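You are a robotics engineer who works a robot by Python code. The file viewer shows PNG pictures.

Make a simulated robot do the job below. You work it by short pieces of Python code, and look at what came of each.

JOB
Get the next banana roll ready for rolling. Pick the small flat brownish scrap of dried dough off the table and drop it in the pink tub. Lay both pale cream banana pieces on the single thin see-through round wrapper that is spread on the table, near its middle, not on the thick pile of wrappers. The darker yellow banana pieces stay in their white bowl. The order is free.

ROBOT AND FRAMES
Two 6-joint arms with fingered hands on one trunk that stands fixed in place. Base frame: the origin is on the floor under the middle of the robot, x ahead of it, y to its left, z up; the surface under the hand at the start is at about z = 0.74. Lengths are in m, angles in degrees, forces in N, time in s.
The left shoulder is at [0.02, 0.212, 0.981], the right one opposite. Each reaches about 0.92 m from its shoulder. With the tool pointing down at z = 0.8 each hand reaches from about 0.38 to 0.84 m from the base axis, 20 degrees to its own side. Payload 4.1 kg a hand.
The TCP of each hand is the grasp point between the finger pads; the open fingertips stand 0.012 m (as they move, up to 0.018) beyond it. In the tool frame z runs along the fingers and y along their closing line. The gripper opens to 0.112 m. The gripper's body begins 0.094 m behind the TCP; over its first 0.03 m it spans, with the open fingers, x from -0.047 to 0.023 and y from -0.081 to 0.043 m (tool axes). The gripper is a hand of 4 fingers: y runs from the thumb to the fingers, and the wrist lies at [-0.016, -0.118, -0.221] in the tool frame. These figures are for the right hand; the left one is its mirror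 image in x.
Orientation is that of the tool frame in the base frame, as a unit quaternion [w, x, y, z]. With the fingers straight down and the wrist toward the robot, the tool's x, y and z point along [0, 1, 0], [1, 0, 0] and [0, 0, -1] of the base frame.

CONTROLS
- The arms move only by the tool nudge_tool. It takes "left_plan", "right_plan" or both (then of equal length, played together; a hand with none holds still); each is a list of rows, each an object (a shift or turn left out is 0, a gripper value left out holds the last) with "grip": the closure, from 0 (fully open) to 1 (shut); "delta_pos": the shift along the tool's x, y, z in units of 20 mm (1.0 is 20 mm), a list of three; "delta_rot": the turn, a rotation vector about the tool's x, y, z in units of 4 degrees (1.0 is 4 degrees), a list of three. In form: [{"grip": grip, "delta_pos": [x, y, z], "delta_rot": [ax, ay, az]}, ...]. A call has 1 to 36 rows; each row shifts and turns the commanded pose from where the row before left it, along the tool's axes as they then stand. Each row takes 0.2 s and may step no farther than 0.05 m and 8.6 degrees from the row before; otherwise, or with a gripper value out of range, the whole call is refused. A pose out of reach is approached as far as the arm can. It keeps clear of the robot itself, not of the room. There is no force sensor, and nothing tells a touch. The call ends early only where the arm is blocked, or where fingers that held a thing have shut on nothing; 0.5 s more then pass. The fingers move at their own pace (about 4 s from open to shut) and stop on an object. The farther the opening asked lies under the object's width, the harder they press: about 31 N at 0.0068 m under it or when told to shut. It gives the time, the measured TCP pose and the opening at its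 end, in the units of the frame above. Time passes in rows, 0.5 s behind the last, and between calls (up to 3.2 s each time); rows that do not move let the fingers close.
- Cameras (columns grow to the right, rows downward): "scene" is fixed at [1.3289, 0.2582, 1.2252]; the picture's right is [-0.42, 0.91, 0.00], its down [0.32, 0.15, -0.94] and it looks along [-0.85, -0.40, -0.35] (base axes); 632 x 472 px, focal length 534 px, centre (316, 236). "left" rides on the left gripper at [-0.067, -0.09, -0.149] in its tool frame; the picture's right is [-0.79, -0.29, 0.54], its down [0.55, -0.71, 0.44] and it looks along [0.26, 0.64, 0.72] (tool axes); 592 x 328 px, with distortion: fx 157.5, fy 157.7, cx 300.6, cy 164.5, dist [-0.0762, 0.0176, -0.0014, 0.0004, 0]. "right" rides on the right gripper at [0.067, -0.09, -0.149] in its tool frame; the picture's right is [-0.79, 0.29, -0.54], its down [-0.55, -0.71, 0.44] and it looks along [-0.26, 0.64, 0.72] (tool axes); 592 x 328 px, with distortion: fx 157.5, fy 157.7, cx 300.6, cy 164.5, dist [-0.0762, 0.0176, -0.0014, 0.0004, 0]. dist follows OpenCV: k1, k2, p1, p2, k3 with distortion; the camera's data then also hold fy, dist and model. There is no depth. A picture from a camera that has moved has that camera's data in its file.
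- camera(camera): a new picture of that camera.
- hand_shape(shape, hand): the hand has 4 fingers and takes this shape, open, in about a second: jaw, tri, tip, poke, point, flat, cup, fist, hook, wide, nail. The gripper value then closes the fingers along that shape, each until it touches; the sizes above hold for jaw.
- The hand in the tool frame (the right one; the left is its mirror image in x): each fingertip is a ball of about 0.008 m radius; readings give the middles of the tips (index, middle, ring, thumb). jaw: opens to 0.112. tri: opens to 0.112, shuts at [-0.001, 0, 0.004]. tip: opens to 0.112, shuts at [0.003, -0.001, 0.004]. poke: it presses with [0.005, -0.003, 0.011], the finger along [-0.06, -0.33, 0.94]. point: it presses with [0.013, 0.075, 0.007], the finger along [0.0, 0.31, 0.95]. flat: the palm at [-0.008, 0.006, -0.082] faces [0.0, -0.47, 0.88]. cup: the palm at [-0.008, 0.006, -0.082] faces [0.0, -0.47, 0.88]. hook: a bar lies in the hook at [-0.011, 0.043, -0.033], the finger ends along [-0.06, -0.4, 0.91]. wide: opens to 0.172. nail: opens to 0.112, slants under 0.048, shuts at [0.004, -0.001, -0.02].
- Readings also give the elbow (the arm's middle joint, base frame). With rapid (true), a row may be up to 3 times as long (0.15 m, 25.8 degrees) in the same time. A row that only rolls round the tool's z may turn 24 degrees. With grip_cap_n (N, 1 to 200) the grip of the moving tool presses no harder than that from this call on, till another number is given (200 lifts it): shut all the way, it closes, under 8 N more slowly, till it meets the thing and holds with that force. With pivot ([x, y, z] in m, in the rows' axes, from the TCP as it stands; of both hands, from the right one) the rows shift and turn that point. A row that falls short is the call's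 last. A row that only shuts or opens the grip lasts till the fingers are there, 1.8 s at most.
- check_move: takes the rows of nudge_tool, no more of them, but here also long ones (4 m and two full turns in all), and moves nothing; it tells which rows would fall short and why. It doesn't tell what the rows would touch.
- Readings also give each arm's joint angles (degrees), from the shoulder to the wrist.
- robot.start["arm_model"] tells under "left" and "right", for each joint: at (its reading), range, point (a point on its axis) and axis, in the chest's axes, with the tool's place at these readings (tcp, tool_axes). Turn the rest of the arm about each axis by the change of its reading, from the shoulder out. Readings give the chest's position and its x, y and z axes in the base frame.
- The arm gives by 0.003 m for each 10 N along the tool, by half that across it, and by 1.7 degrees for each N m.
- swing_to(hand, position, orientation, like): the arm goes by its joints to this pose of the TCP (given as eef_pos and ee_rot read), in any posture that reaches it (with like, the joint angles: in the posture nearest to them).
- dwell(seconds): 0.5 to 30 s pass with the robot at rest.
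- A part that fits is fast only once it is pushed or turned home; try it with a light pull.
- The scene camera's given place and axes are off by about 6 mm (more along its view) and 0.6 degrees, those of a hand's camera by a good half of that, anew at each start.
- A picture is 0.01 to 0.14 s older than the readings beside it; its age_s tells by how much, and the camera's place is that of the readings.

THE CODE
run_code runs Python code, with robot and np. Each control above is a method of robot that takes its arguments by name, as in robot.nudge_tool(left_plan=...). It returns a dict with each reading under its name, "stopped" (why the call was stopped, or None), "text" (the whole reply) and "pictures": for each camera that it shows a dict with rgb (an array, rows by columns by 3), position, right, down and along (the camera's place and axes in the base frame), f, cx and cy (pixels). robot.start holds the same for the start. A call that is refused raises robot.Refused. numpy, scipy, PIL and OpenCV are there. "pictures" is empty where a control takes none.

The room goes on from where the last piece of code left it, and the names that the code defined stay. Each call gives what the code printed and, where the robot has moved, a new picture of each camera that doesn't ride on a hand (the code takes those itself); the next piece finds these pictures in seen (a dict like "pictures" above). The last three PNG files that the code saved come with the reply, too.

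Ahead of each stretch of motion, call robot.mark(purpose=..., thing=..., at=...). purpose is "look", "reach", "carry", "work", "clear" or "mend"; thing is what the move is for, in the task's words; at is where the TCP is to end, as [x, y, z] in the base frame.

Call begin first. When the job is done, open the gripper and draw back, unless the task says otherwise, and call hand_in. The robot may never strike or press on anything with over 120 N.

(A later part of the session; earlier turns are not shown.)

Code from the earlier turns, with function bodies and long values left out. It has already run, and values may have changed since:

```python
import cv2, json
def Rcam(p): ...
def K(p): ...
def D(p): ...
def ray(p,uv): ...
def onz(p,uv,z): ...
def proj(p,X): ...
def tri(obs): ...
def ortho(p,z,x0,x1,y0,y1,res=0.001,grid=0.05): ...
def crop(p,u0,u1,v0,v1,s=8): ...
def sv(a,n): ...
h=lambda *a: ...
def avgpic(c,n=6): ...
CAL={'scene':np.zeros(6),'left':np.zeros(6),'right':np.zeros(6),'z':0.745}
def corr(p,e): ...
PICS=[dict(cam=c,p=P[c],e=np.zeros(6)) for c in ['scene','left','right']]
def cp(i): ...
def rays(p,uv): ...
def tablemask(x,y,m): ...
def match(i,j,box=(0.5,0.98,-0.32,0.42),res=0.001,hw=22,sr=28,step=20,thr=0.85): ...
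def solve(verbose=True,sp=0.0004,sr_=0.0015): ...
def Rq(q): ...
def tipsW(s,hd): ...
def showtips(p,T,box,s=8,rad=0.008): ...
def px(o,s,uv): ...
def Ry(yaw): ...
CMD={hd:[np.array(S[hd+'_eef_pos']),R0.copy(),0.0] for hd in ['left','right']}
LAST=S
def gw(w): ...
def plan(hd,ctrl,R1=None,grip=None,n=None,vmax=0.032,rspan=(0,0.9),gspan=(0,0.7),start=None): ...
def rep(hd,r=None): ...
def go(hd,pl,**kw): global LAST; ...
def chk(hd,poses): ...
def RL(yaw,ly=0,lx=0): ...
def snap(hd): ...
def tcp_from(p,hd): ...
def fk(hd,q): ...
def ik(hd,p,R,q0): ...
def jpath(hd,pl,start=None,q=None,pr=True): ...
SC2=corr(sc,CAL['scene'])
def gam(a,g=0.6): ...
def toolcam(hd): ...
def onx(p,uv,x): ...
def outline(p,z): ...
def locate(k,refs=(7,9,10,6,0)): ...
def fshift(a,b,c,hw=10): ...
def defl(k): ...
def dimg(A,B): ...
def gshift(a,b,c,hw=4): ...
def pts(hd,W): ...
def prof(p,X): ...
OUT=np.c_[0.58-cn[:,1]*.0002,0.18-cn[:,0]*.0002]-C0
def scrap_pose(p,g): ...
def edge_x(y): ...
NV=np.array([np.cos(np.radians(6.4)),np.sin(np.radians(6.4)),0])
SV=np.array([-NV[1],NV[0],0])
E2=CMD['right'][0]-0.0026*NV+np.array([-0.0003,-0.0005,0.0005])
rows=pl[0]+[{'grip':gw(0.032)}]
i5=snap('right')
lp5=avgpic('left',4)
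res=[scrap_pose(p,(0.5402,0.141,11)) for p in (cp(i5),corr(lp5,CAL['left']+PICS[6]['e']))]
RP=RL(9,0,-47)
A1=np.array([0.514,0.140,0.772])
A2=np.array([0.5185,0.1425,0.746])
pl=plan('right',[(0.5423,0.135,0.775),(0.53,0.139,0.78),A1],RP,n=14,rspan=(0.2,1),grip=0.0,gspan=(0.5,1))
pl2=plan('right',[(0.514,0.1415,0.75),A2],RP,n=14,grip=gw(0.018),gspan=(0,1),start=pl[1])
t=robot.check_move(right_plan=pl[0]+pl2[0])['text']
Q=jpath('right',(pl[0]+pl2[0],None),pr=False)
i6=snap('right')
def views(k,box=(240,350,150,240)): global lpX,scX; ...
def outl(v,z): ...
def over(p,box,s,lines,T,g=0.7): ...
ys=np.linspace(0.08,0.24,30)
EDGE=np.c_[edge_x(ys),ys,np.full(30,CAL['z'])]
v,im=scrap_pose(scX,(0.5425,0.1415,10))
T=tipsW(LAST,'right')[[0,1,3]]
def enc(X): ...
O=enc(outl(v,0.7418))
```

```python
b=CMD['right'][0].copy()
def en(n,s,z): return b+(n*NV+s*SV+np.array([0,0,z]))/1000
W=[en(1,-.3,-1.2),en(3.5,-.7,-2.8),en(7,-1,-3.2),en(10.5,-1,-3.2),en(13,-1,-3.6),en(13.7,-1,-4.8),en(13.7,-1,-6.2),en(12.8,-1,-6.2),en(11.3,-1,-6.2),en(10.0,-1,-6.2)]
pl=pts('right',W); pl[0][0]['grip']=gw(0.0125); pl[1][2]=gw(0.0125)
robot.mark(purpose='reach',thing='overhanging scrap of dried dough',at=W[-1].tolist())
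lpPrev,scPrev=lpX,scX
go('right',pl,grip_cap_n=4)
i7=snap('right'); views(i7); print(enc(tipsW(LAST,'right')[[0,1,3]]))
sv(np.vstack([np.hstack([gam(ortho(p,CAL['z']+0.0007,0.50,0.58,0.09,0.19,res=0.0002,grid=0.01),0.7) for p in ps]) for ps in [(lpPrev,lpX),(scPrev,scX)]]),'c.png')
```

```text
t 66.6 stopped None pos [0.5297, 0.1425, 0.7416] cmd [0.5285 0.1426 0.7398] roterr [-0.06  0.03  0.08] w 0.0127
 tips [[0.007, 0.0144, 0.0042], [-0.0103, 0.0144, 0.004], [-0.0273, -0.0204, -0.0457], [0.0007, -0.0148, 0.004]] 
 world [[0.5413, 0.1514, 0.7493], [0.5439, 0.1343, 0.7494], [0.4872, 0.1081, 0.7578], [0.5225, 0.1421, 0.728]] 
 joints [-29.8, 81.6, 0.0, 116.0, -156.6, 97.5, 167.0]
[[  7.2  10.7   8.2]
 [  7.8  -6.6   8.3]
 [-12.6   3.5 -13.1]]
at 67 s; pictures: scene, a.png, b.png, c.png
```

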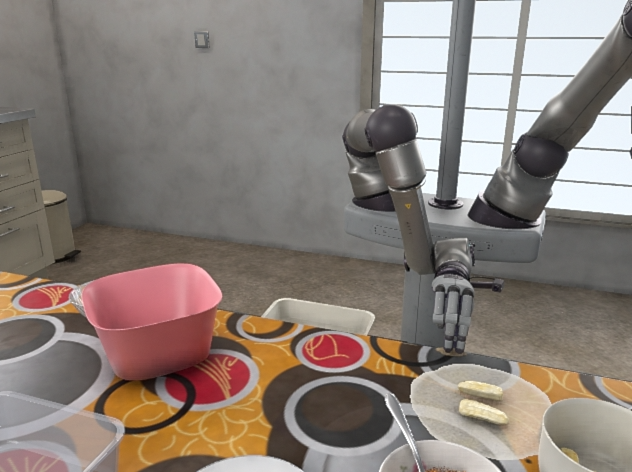

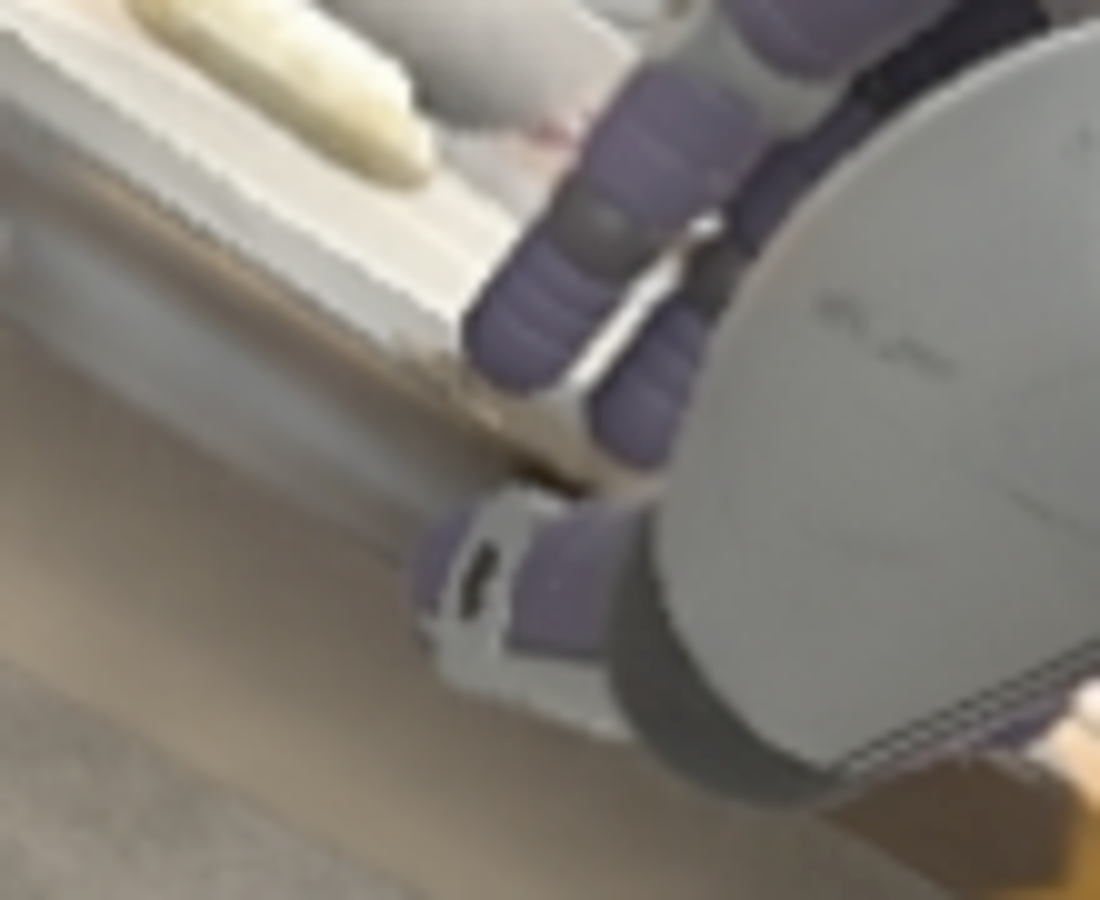

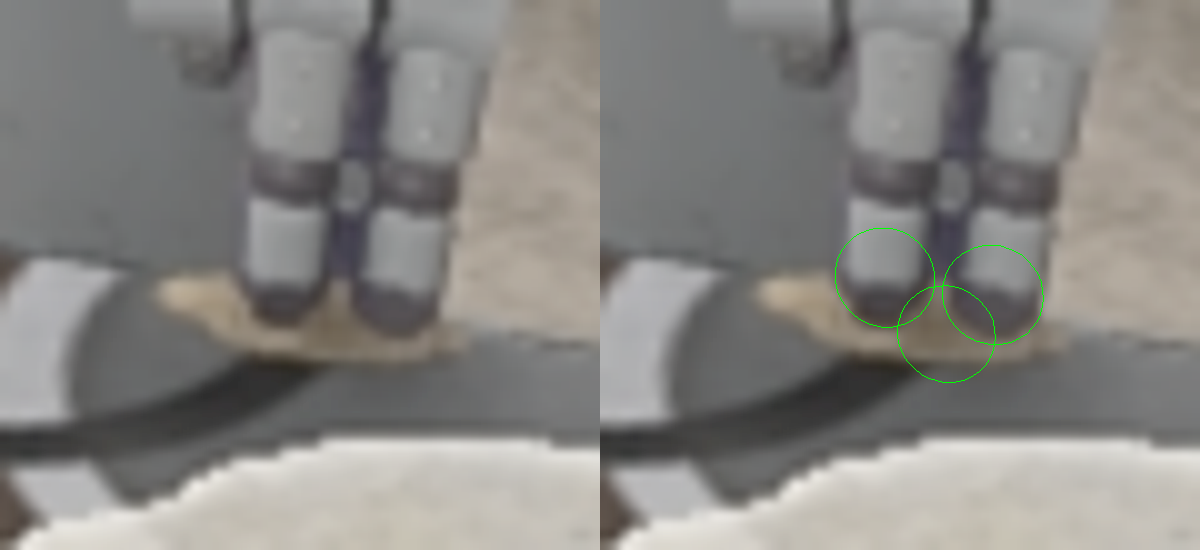

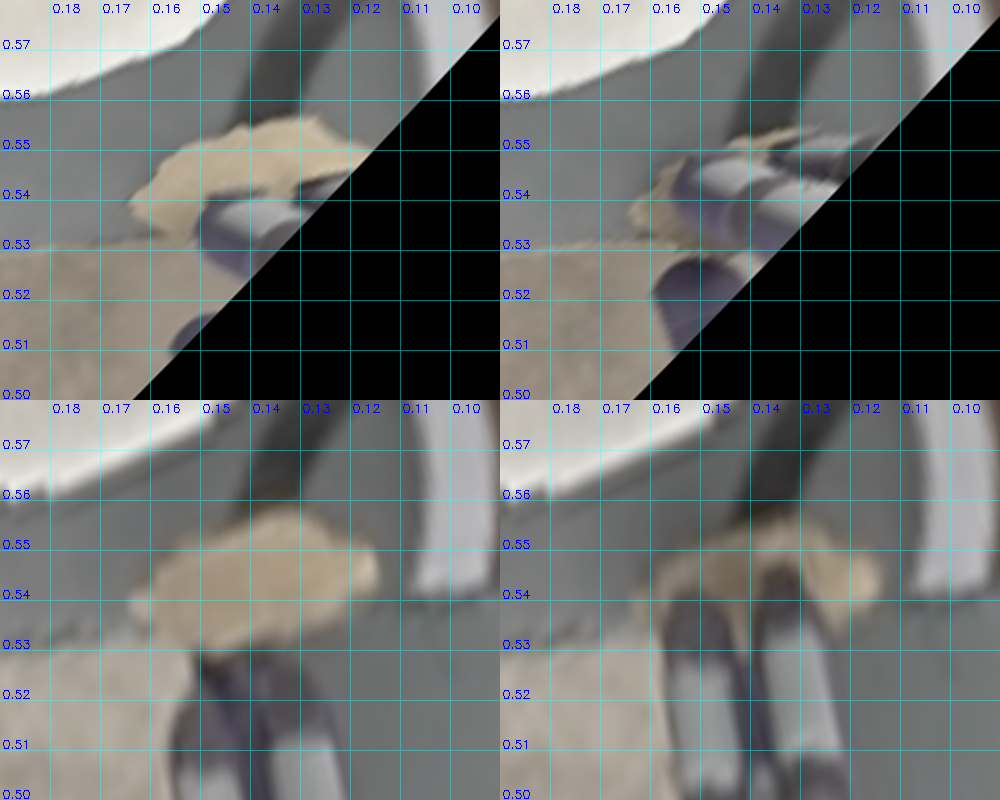

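```python
b=CMD['right'][0].copy()
pl=pts('right',[en(-1.3,0,0.3)]); rows=pl[0]+[{'grip':1.0}]; pl[1][2]=1.0
lpPrev,scPrev=lpX,scX
go('right',(rows,pl[1]),grip_cap_n=4)
i8=snap('right'); views(i8); print(enc(tipsW(LAST,'right')[[0,1,3]]))
sv(np.vstack([np.hstack([gam(ortho(p,CAL['z']+0.0007,0.50,0.58,0.09,0.19,res=0.0002,grid=0.01),0.7) for p in ps]) for ps in [(lpPrev,lpX),(scPrev,scX)]]),'c.png')
```

```text
t 67.9 stopped None pos [0.5272, 0.1423, 0.7423] cmd [0.5273 0.1425 0.7401] roterr [-0.11  0.15  0.21] w 0.0044
 tips [[0.0066, 0.011, 0.0053], [-0.0115, 0.012, 0.0039], [-0.0269, -0.0233, -0.0508], [0.0003, -0.0078, 0.0028]] 
 world [[0.5374, 0.1506, 0.7468], [0.5399, 0.1326, 0.7484], [0.479, 0.1074, 0.7597], [0.5239, 0.1421, 0.7347]] 
 joints [-29.9, 81.5, 0.0, 116.4, -156.6, 97.9, 167.2]
[[  3.2  10.3   5.7]
 [  3.6  -7.8   7.3]
 [-11.2   3.4  -6.4]]
at 68 s; pictures: scene, a.png, b.png, c.png
```

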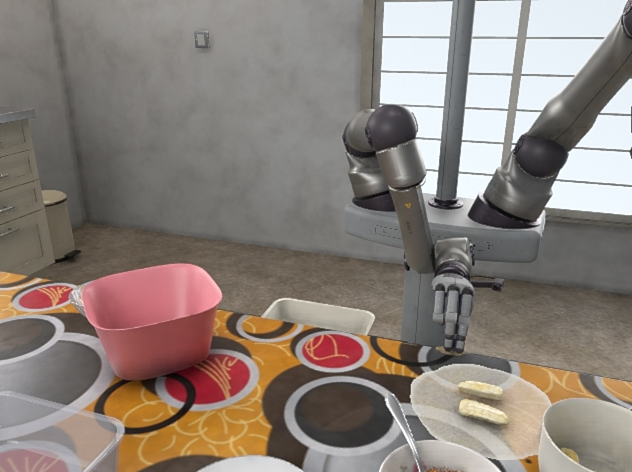

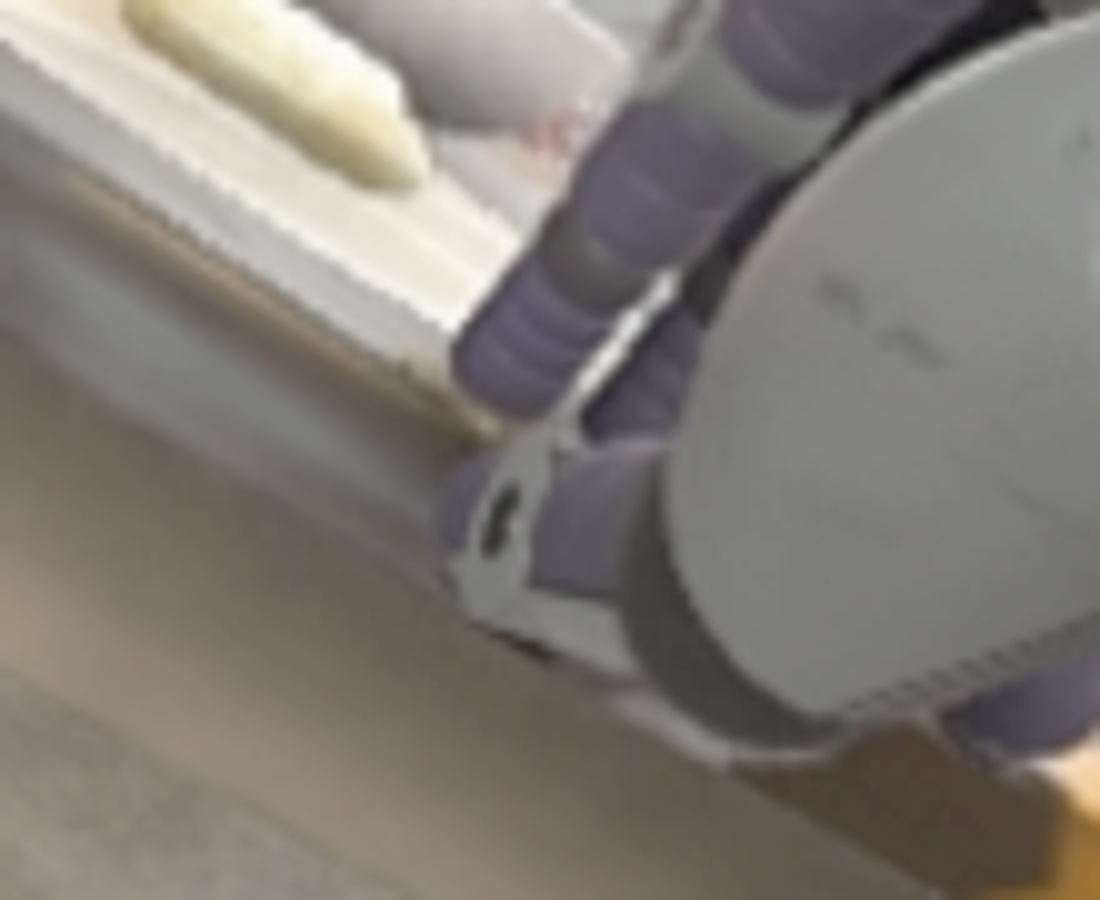

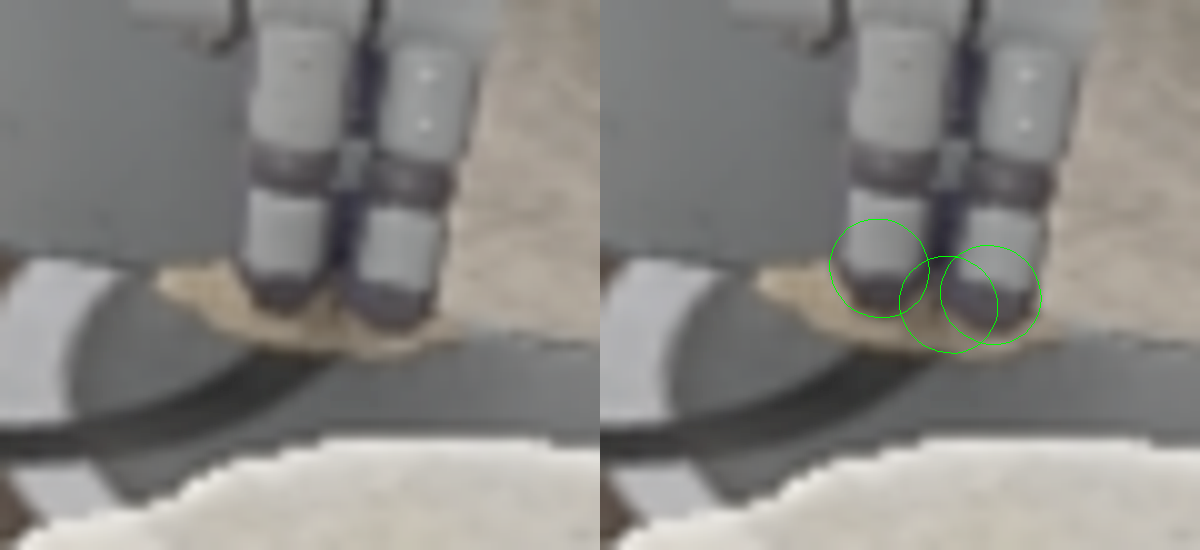

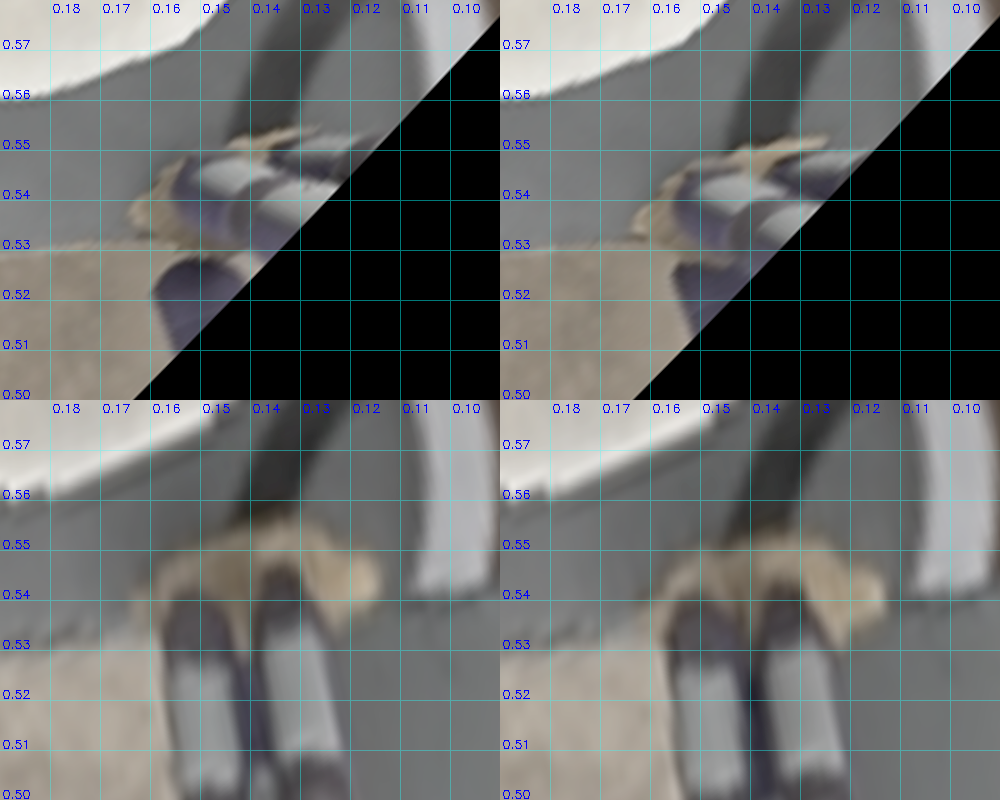

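```python
b=CMD['right'][0].copy()
W=[en(0.3,0,1.2),en(0.6,0,2.4),en(0.9,0,3.6),en(1.2,0,4.8),en(1.4,0,6),en(1.5,0,7.5),en(1.6,0,9),en(1.8,0,11),en(2.2,0,13)]
robot.mark(purpose='carry',thing='scrap of dried dough to the pink tub',at=[0.74,-0.29,0.85])
lpPrev,scPrev=lpX,scX
go('right',pts('right',W))
i9=snap('right'); views(i9); print(enc(tipsW(LAST,'right')[[0,1,3]]))
```

```text
t 70.0 stopped None pos [0.5292, 0.1413, 0.7537] cmd [0.5294 0.1427 0.7531] roterr [0.11 0.   0.16] w 0.0036
 tips [[0.0065, 0.0088, 0.0037], [-0.011, 0.0112, 0.0028], [-0.0282, -0.0229, -0.0588], [-0.0003, -0.0055, 0.0024]] 
 world [[0.5368, 0.1491, 0.7576], [0.5405, 0.1319, 0.7599], [0.4757, 0.1043, 0.7771], [0.5273, 0.1407, 0.748]] 
 joints [-30.4, 79.6, 0.0, 117.2, -156.0, 96.7, 166.9]
[[ 2.4  8.8 16.5]
 [ 4.2 -8.6 18.8]
 [-8.   1.6  6.9]]
at 70 s; pictures: scene, a.png, b.png, c.png
```

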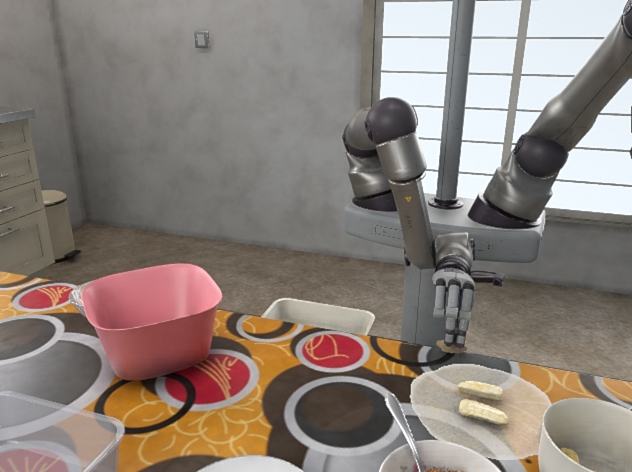

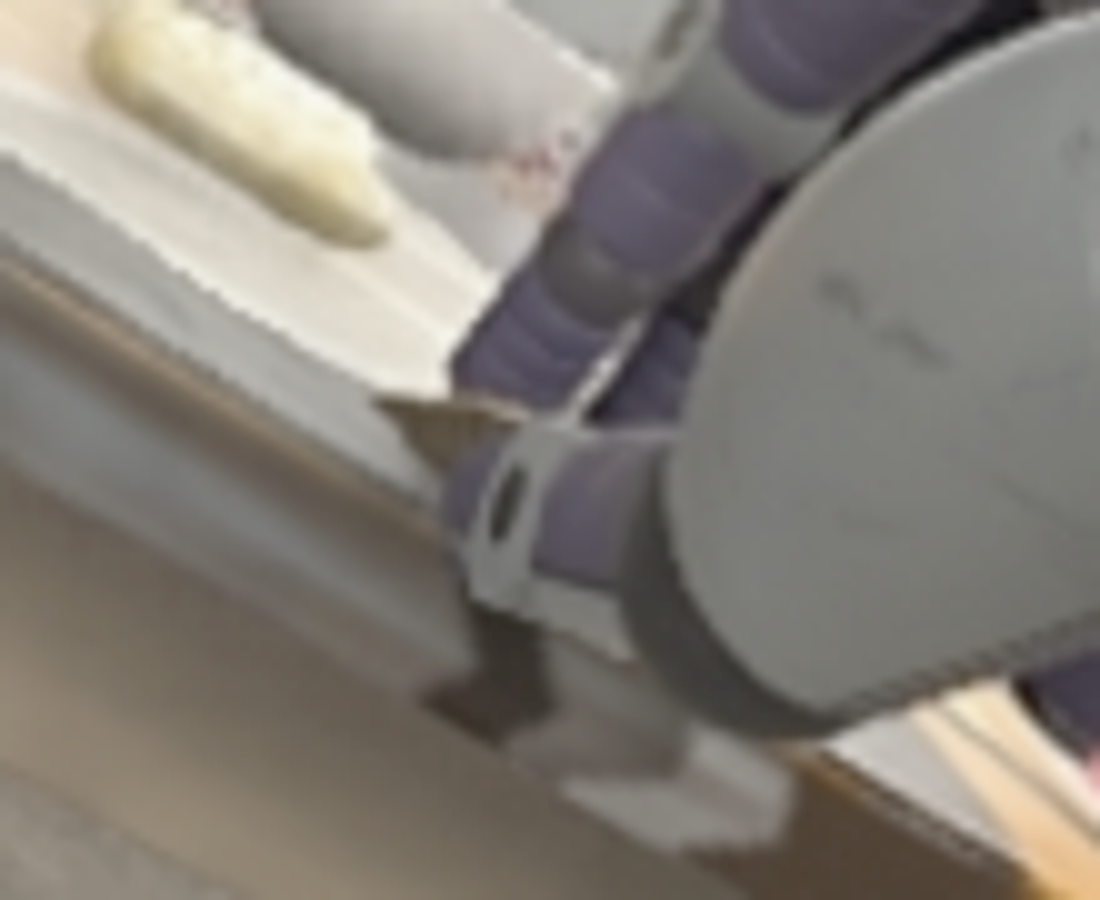

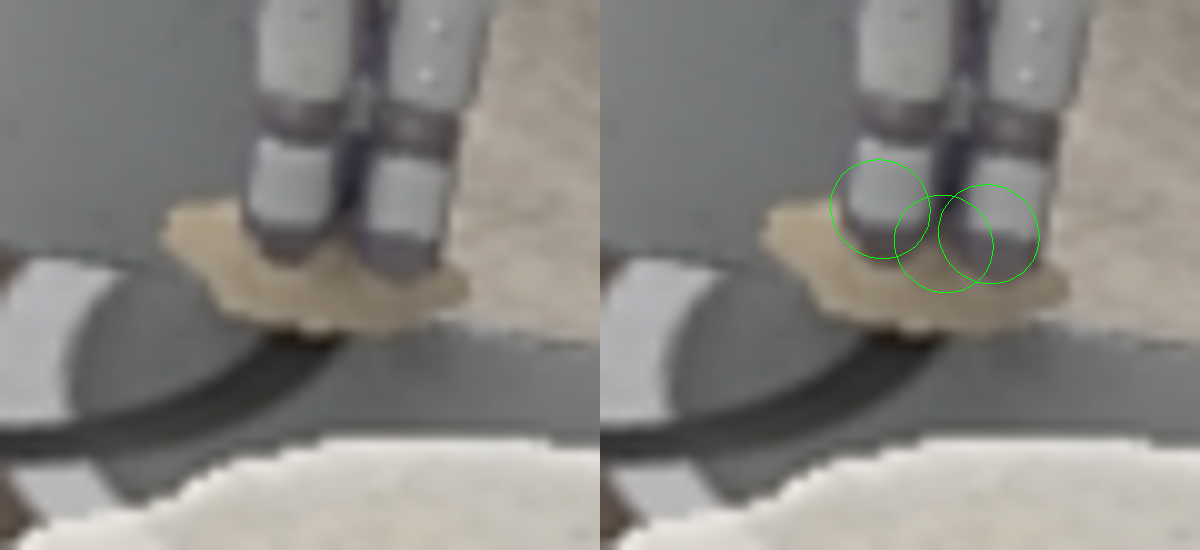

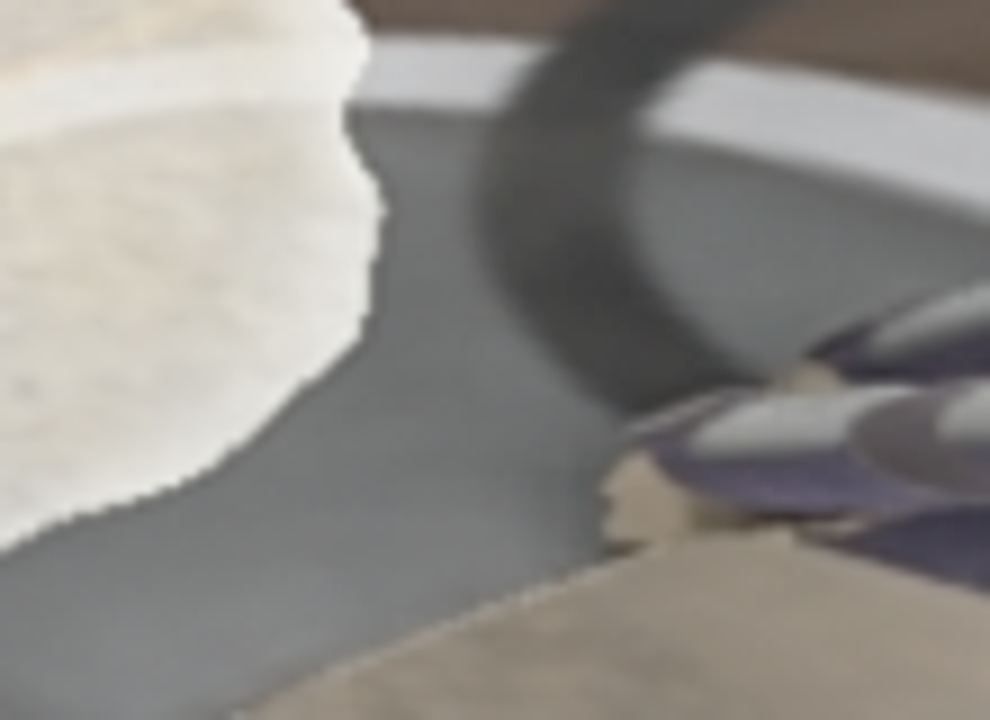

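```python
sv(np.hstack([ortho(p,0.853,0.55,0.95,-0.5,-0.1,res=0.0007,grid=0.05) for p in [SC2,scX]]),'a.png')
TUB=np.array([0.745,-0.292,0.835])
for yaw,ph in [(0,25),(5,30),(10,25),(12,20),(-5,30)]:
    pl=plan('right',[(0.56,0.14,0.80),(0.66,0.10,0.84),(0.70,-0.12,0.98),(0.742,-0.292,0.97),TUB],RL(yaw,0,-ph),n=26,rspan=(0.1,0.85))
    Q=jpath('right',pl,pr=False);print(yaw,ph,Q.min(0).round(0),Q.max(0).round(0),abs(np.diff(Q,axis=0)).max(0).round(0),robot.check_move(right_plan=pl[0])['text'][:60])
jpath('right',pl);
```

```text
0 25 [ -30.   40.    0.   82. -199.   13.  152.] [  16.   80.    0.  117. -156.   97.  173.] [3. 4. 0. 4. 6. 6. 5.] right hand would fall short: row 15, 18, 20, 22, 25 (row 15:
5 30 [ -30.   40.    0.   79. -222.   16.  157.] [  18.   80.    0.  117. -156.   97.  194.] [3. 4. 0. 5. 9. 6. 9.] right hand would fall short: row 10, 12, 14, 16, 17, 18, 19,
10 25 [ -30.   40.    0.   68. -301.    2.  156.] [  12.   80.    0.  117. -156.   97.  277.] [ 4.  4.  0.  9. 60.  8. 62.] right hand would fall short: row 9, 11, 13, 15, 17, 18, 19, 
12 20 [ -30.   40.    0.   81. -230.   -9.  -23.] [  8.  80.   0. 117.  -0.  97. 205.] [  8.   4.   0.  11. 211.  12. 207.] right hand would fall short: row 9, 11, 13, 15, 17, 19, 21, 
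-5 30 [ -30.   41.    0.   90. -185.   28.  152.] [  16.   80.    0.  117. -156.   97.  167.] [3. 3. 0. 3. 3. 5. 2.] right hand would fall short: row 17, 19, 21, 23 (row 17: joi
[0.531 0.143 0.755] [ -30.   80.    0.  117. -156.   97.  167.] 0.0
[0.535 0.142 0.761] [ -30.   79.    0.  117. -156.   96.  166.] 0.0
[0.543 0.139 0.77 ] [ -30.   77.    0.  117. -157.   94.  165.] 0.0
[0.554 0.134 0.781] [ -29.   75.    0.  117. -158.   92.  164.] 0.0
[0.568 0.126 0.793] [ -27.   73.    0.  116. -158.   89.  163.] 0.0
[0.582 0.114 0.806] [ -26.   70.    0.  116. -159.   86.  162.] 0.0
[0.597 0.098 0.82 ] [ -24.   67.    0.  116. -160.   83.  161.] 0.0
[0.612 0.078 0.835] [ -22.   64.    0.  116. -161.   79.  160.] 0.0
[0.626 0.056 0.85 ] [ -20.   60.    0.  116. -162.   75.  159.] 0.0
[0.64  0.03  0.864] [ -17.   57.    0.  115. -162.   70.  158.] 0.0
[0.653 0.003 0.878] [ -15.   54.    0.  115. -163.   66.  156.] 0.0
[ 0.665 -0.026  0.891] [ -12.   50.    0.  114. -163.   61.  155.] 0.0
[ 0.676 -0.057  0.903] [ -10.   48.    0.  113. -164.   56.  154.] 0.0
[ 0.687 -0.088  0.913] [  -7.   45.    0.  111. -165.   51.  153.] 0.0
[ 0.697 -0.12   0.921] [  -4.   43.    0.  109. -166.   46.  153.] 0.0
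[ 0.707 -0.151  0.926] [  -1.   42.    0.  107. -167.   42.  152.] 0.0
[ 0.715 -0.182  0.928] [   2.   41.    0.  104. -168.   37.  152.] 0.0
[ 0.723 -0.212  0.926] [   5.   41.    0.  101. -170.   33.  153.] 0.0
[ 0.73  -0.238  0.918] [   8.   41.    0.   98. -173.   30.  154.] 0.0
[ 0.736 -0.26   0.906] [  10.   43.    0.   95. -176.   28.  156.] 0.0
[ 0.74  -0.276  0.89 ] [  12.   44.    0.   93. -179.   28.  158.] 0.0
[ 0.743 -0.286  0.872] [  14.   46.    0.   91. -182.   28.  160.] 0.0
[ 0.744 -0.29   0.857] [  15.   48.    0.   91. -183.   29.  161.] 0.0
[ 0.745 -0.292  0.845] [  15.   49.    0.   90. -184.   30.  162.] 0.0
[ 0.745 -0.292  0.838] [  15.   50.    0.   90. -185.   30.  162.] 0.0
[ 0.745 -0.292  0.835] [  16.   50.    0.   90. -185.   30.  162.] 0.0
at 70 s; pictures: scene, a.png
```

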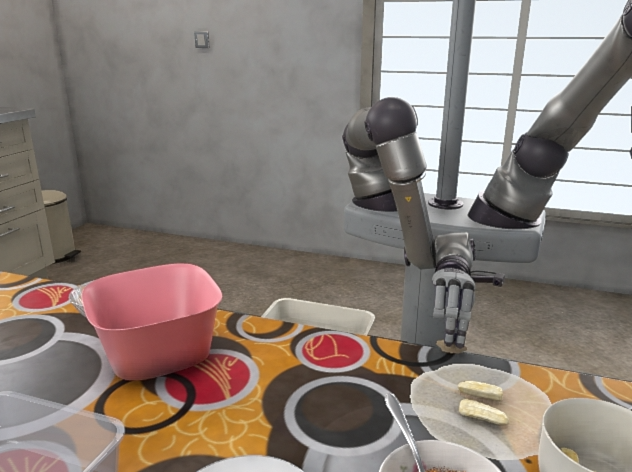

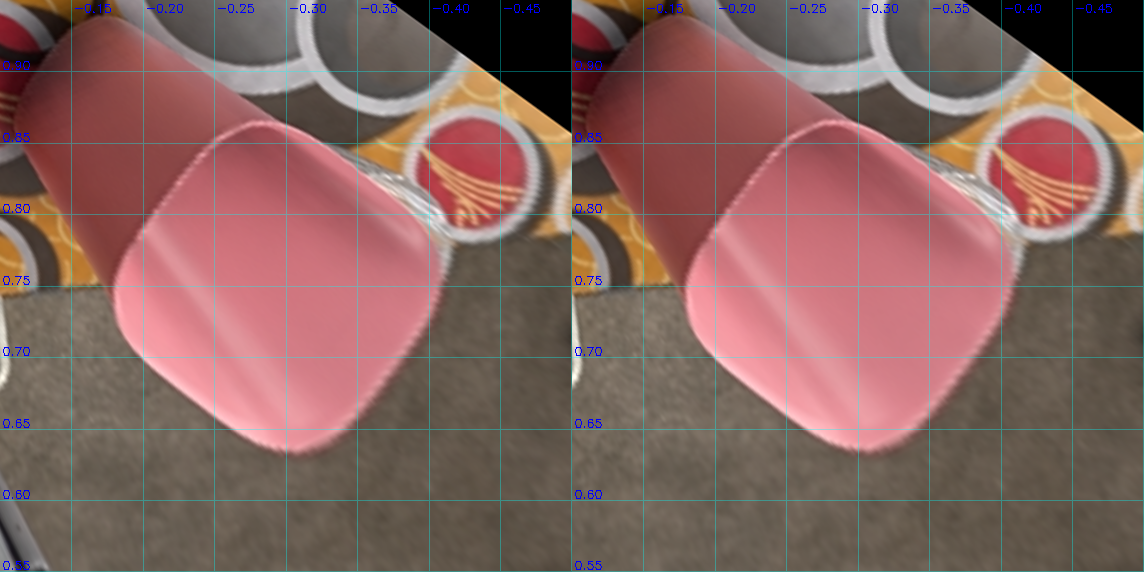

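```python
for yaw,ph in [(-25,20),(-30,15),(-30,25),(-35,20)]:
    pl=plan('right',[(0.56,0.14,0.80),(0.66,0.10,0.84),(0.70,-0.12,0.97),(0.742,-0.292,0.96),TUB],RL(yaw,0,-ph),n=26,rspan=(0.1,0.85))
    Q=jpath('right',pl,pr=False);print(yaw,ph,Q.min(0).round(0),Q.max(0).round(0),abs(np.diff(Q,axis=0)).max(0).round(0),robot.check_move(right_plan=pl[0])['text'][:40])
    pb=plan('right',[(0.74,-0.29,0.97),(0.62,-0.30,0.98)],None,start=pl[1]); Q2=jpath('right',pb,start=pl[1],q=Q[-1],pr=False);print('   back',Q2.min(0).round(0),Q2.max(0).round(0))
```

```text
-25 20 [ -30.   44.    0.   92. -157.   37.  126.] [   5.   80.    0.  117. -124.   97.  167.] [2. 3. 0. 3. 4. 4. 4.] every row is in reach
right fingertips a
   back [  -0.   23.    0.   92. -132.   36.  121.] [   5.   51.    0.  118. -120.   39.  131.]
-30 15 [ -30.   44.    0.   88. -157.   38.  115.] [   2.   80.    0.  117. -108.   97.  167.] [2. 3. 0. 3. 5. 5. 5.] every row is in reach
right fingertips a
   back [  -4.   25.    0.   88. -115.   38.  109.] [   2.   52.    0.  114. -103.   41.  120.]
-30 25 [ -30.   45.    0.   94. -157.   46.  133.] [   4.   80.    0.  117. -127.   97.  167.] [2. 3. 0. 2. 3. 4. 3.] every row is in reach
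right fingertips a
   back [  -2.   25.    0.   94. -134.   45.  129.] [   4.   53.    0.  121. -124.   48.  137.]
-35 20 [ -30.   46.    0.   90. -157.   46.  124.] [   1.   80.    0.  117. -113.   97.  167.] [2. 3. 0. 3. 4. 4. 4.] every row is in reach
right fingertips a
   back [  -5.   26.    0.   90. -119.   46.  120.] [   1.   54.    0.  116. -109.   49.  129.]
at 70 s; pictures: scene
```

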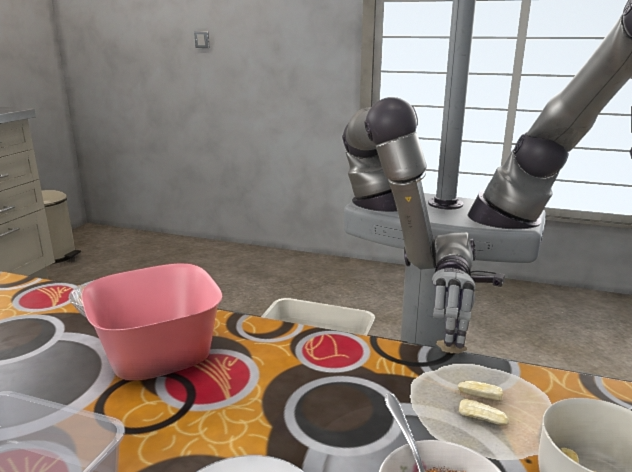

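```python
pl=plan('right',[(0.55,0.142,0.805),(0.66,0.10,0.84),(0.70,-0.12,0.975),(0.742,-0.292,0.96),TUB],RL(-24,0,-15),n=27,rspan=(0.1,0.85))
t=robot.check_move(right_plan=pl[0])['text'];print(t); assert 'every row' in t
robot.mark(purpose='carry',thing='scrap of dried dough to the pink tub',at=TUB.tolist())
go('right',pl)
i10=snap('right')
sv(gam(crop(PICS[i10]['p'],170,420,90,290,5),0.8),'a.png')
sv(crop(avgpic('scene',3),50,260,200,390,5),'b.png')
```

```text
every row is in reach
right fingertips at the last pose, as now bent (base frame): [[0.758, -0.289, 0.834], [0.752, -0.306, 0.836], [0.701, -0.302, 0.886], [0.742, -0.289, 0.832]]
t 75.7 stopped None pos [0.7452, -0.2914, 0.8364] cmd [ 0.745 -0.292  0.835] roterr [-0.07  0.23 -0.1 ] w 0.004
 tips [[0.0068, 0.0078, 0.0033], [-0.011, 0.0112, 0.0028], [-0.0282, -0.0229, -0.0588], [-0.0002, -0.0056, 0.0027]] 
 world [[0.7556, -0.2886, 0.8353], [0.7513, -0.3061, 0.8366], [0.6995, -0.3022, 0.8871], [0.7408, -0.2897, 0.8323]] 
 joints [4.4, 51.4, 0.0, 88.9, -122.1, 32.2, 121.5]
at 76 s; pictures: scene, a.png, b.png
```

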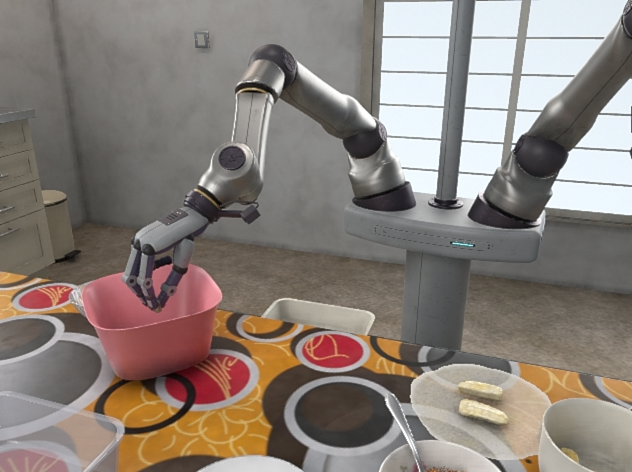

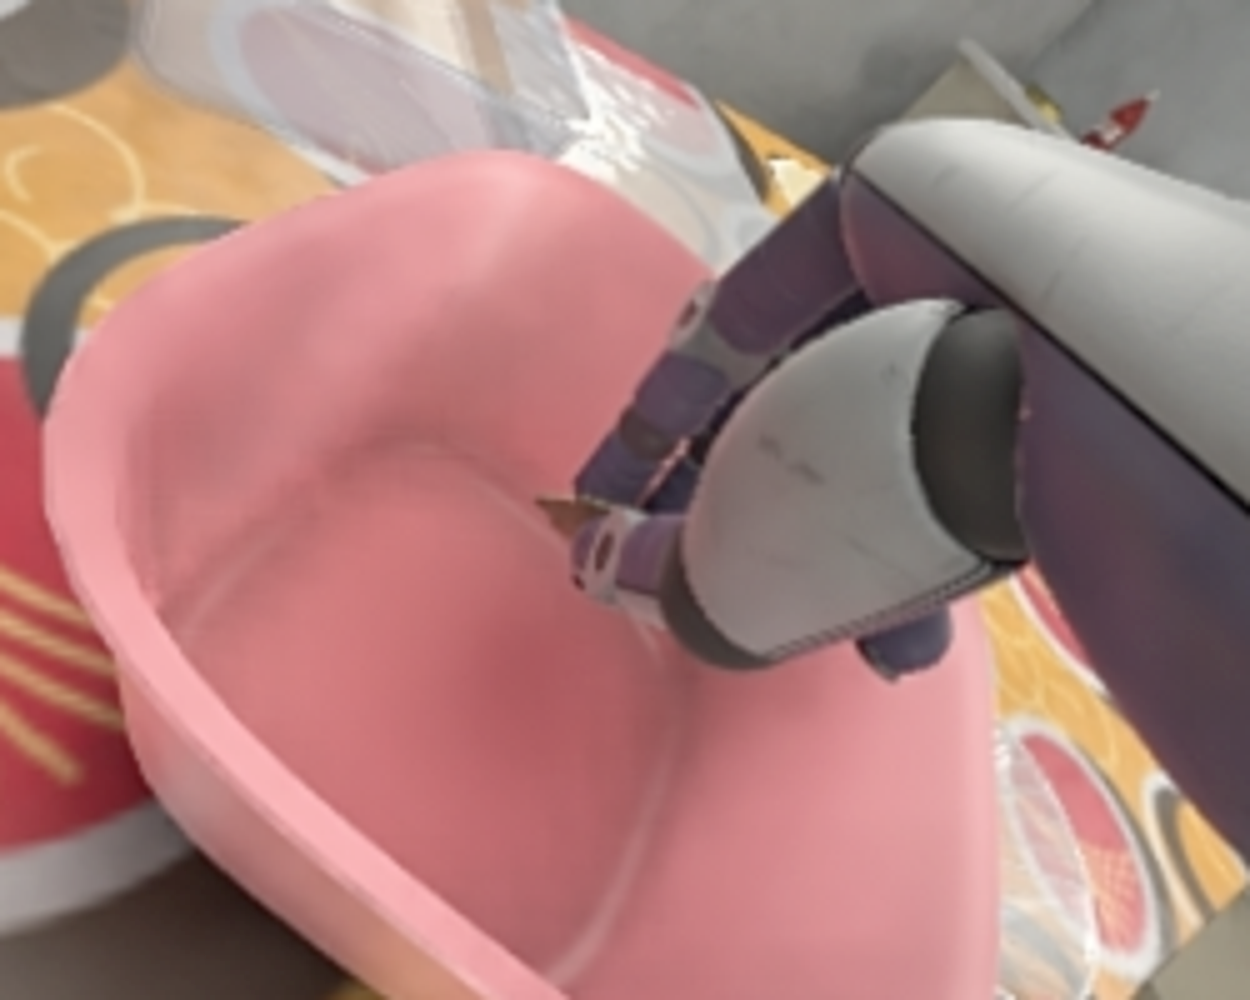

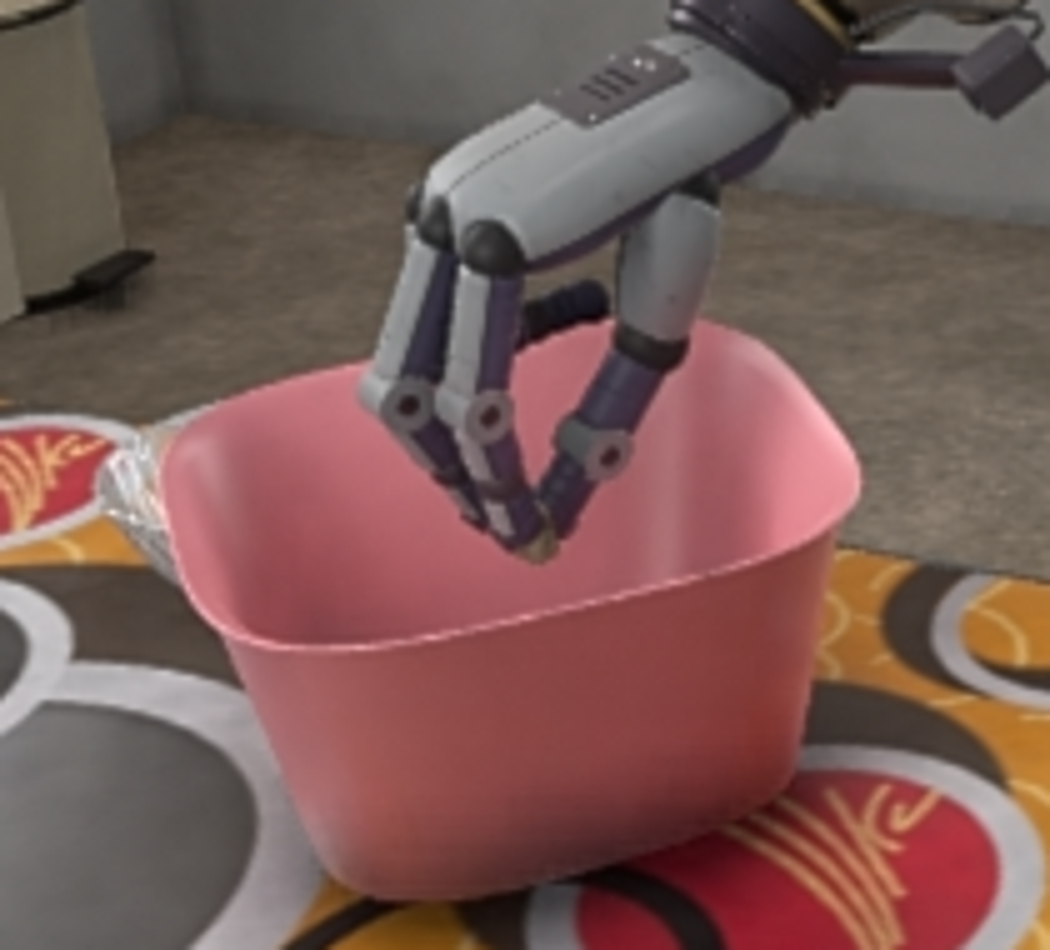

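```python
END=np.array([0.64,-0.29,0.99])
pd=plan('right',[TUB+[0.004,-0.002,-0.026]],None,n=3)
pb=plan('right',[(0.748,-0.294,0.97),(0.71,-0.29,0.985),END],RL(-15,0,-5),start=pd[1],n=16,rspan=(0.4,1),grip=0.0,gspan=(0.4,1))
rows=pd[0]+[{'grip':gw(0.03)}]+pb[0]
t=robot.check_move(right_plan=rows)['text'];print(t); assert 'every row' in t
robot.mark(purpose='clear',thing='scrap of dried dough in the pink tub',at=END.tolist())
go('right',(rows,pb[1]))
i11=snap('right')
sv(crop(PICS[i11]['p'],60,400,60,300,3),'a.png')
scX=corr(avgpic('scene',4),CAL['scene']); lpX=corr(avgpic('left',4),CAL['left']+PICS[6]['e'])
sv(np.hstack([ortho(p,z,0.52,0.84,0.08,0.42,res=0.0007,grid=0.05) for p,z in [(cp(1),0.743),(lpX,0.743),(scX,0.751)]]),'b.png')
```

```text
every row is in reach
right fingertips at the last pose, as now bent (base frame): [[0.651, -0.284, 0.988], [0.649, -0.303, 0.989], [0.607, -0.309, 1.047], [0.636, -0.288, 0.987]]
t 81.0 stopped None pos [0.6404, -0.2896, 0.9912] cmd [ 0.64 -0.29  0.99] roterr [ 0.   -0.08  0.04] w 0.1057
 tips [[0.0123, 0.0639, 0.0041], [-0.0108, 0.0628, 0.0053], [-0.0276, -0.0206, -0.0453], [0.0004, -0.0637, 0.0019]] 
 world [[0.7054, -0.2943, 0.9927], [0.6985, -0.3164, 0.9914], [0.6096, -0.3098, 1.0346], [0.5794, -0.2728, 0.9838]] 
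 joints [-4.9, 27.1, 0.0, 99.0, -71.8, 29.9, 69.9]
at 81 s; pictures: scene, a.png, b.png
```

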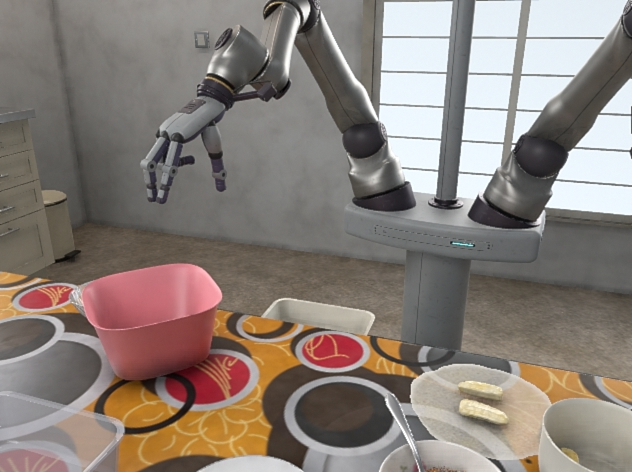

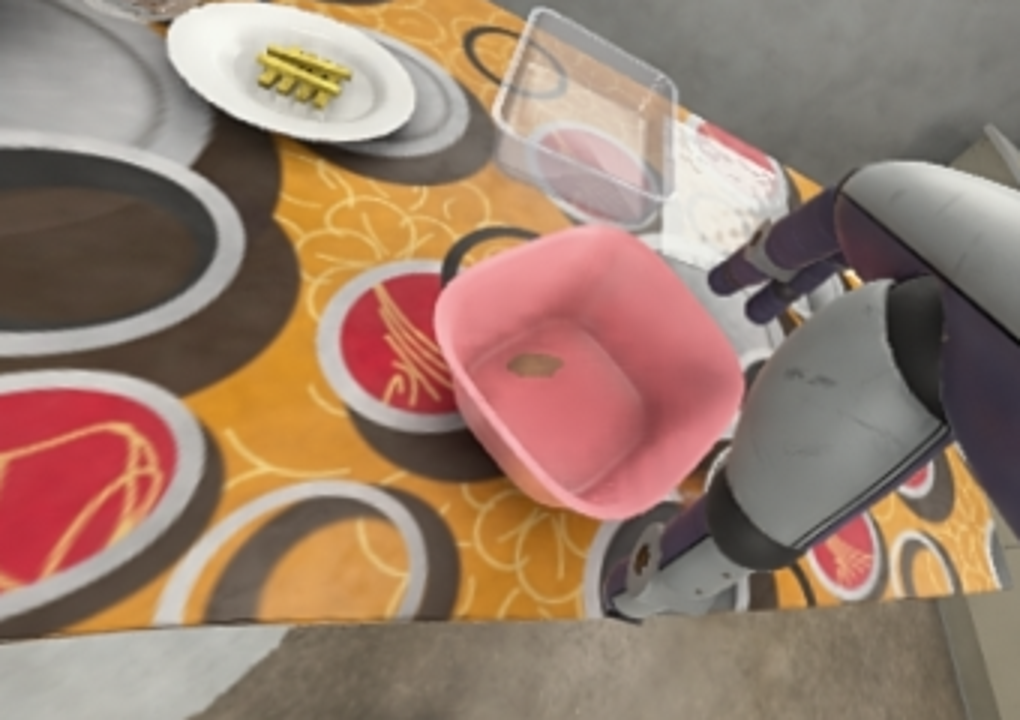

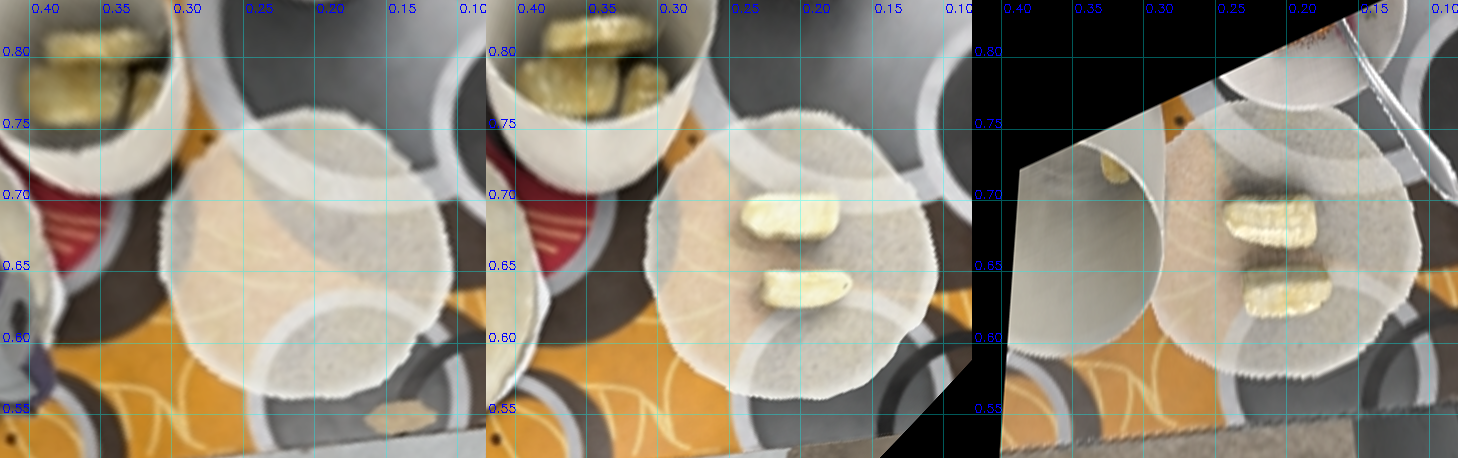

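Request:
hand_in()

```text
Handed in.
```

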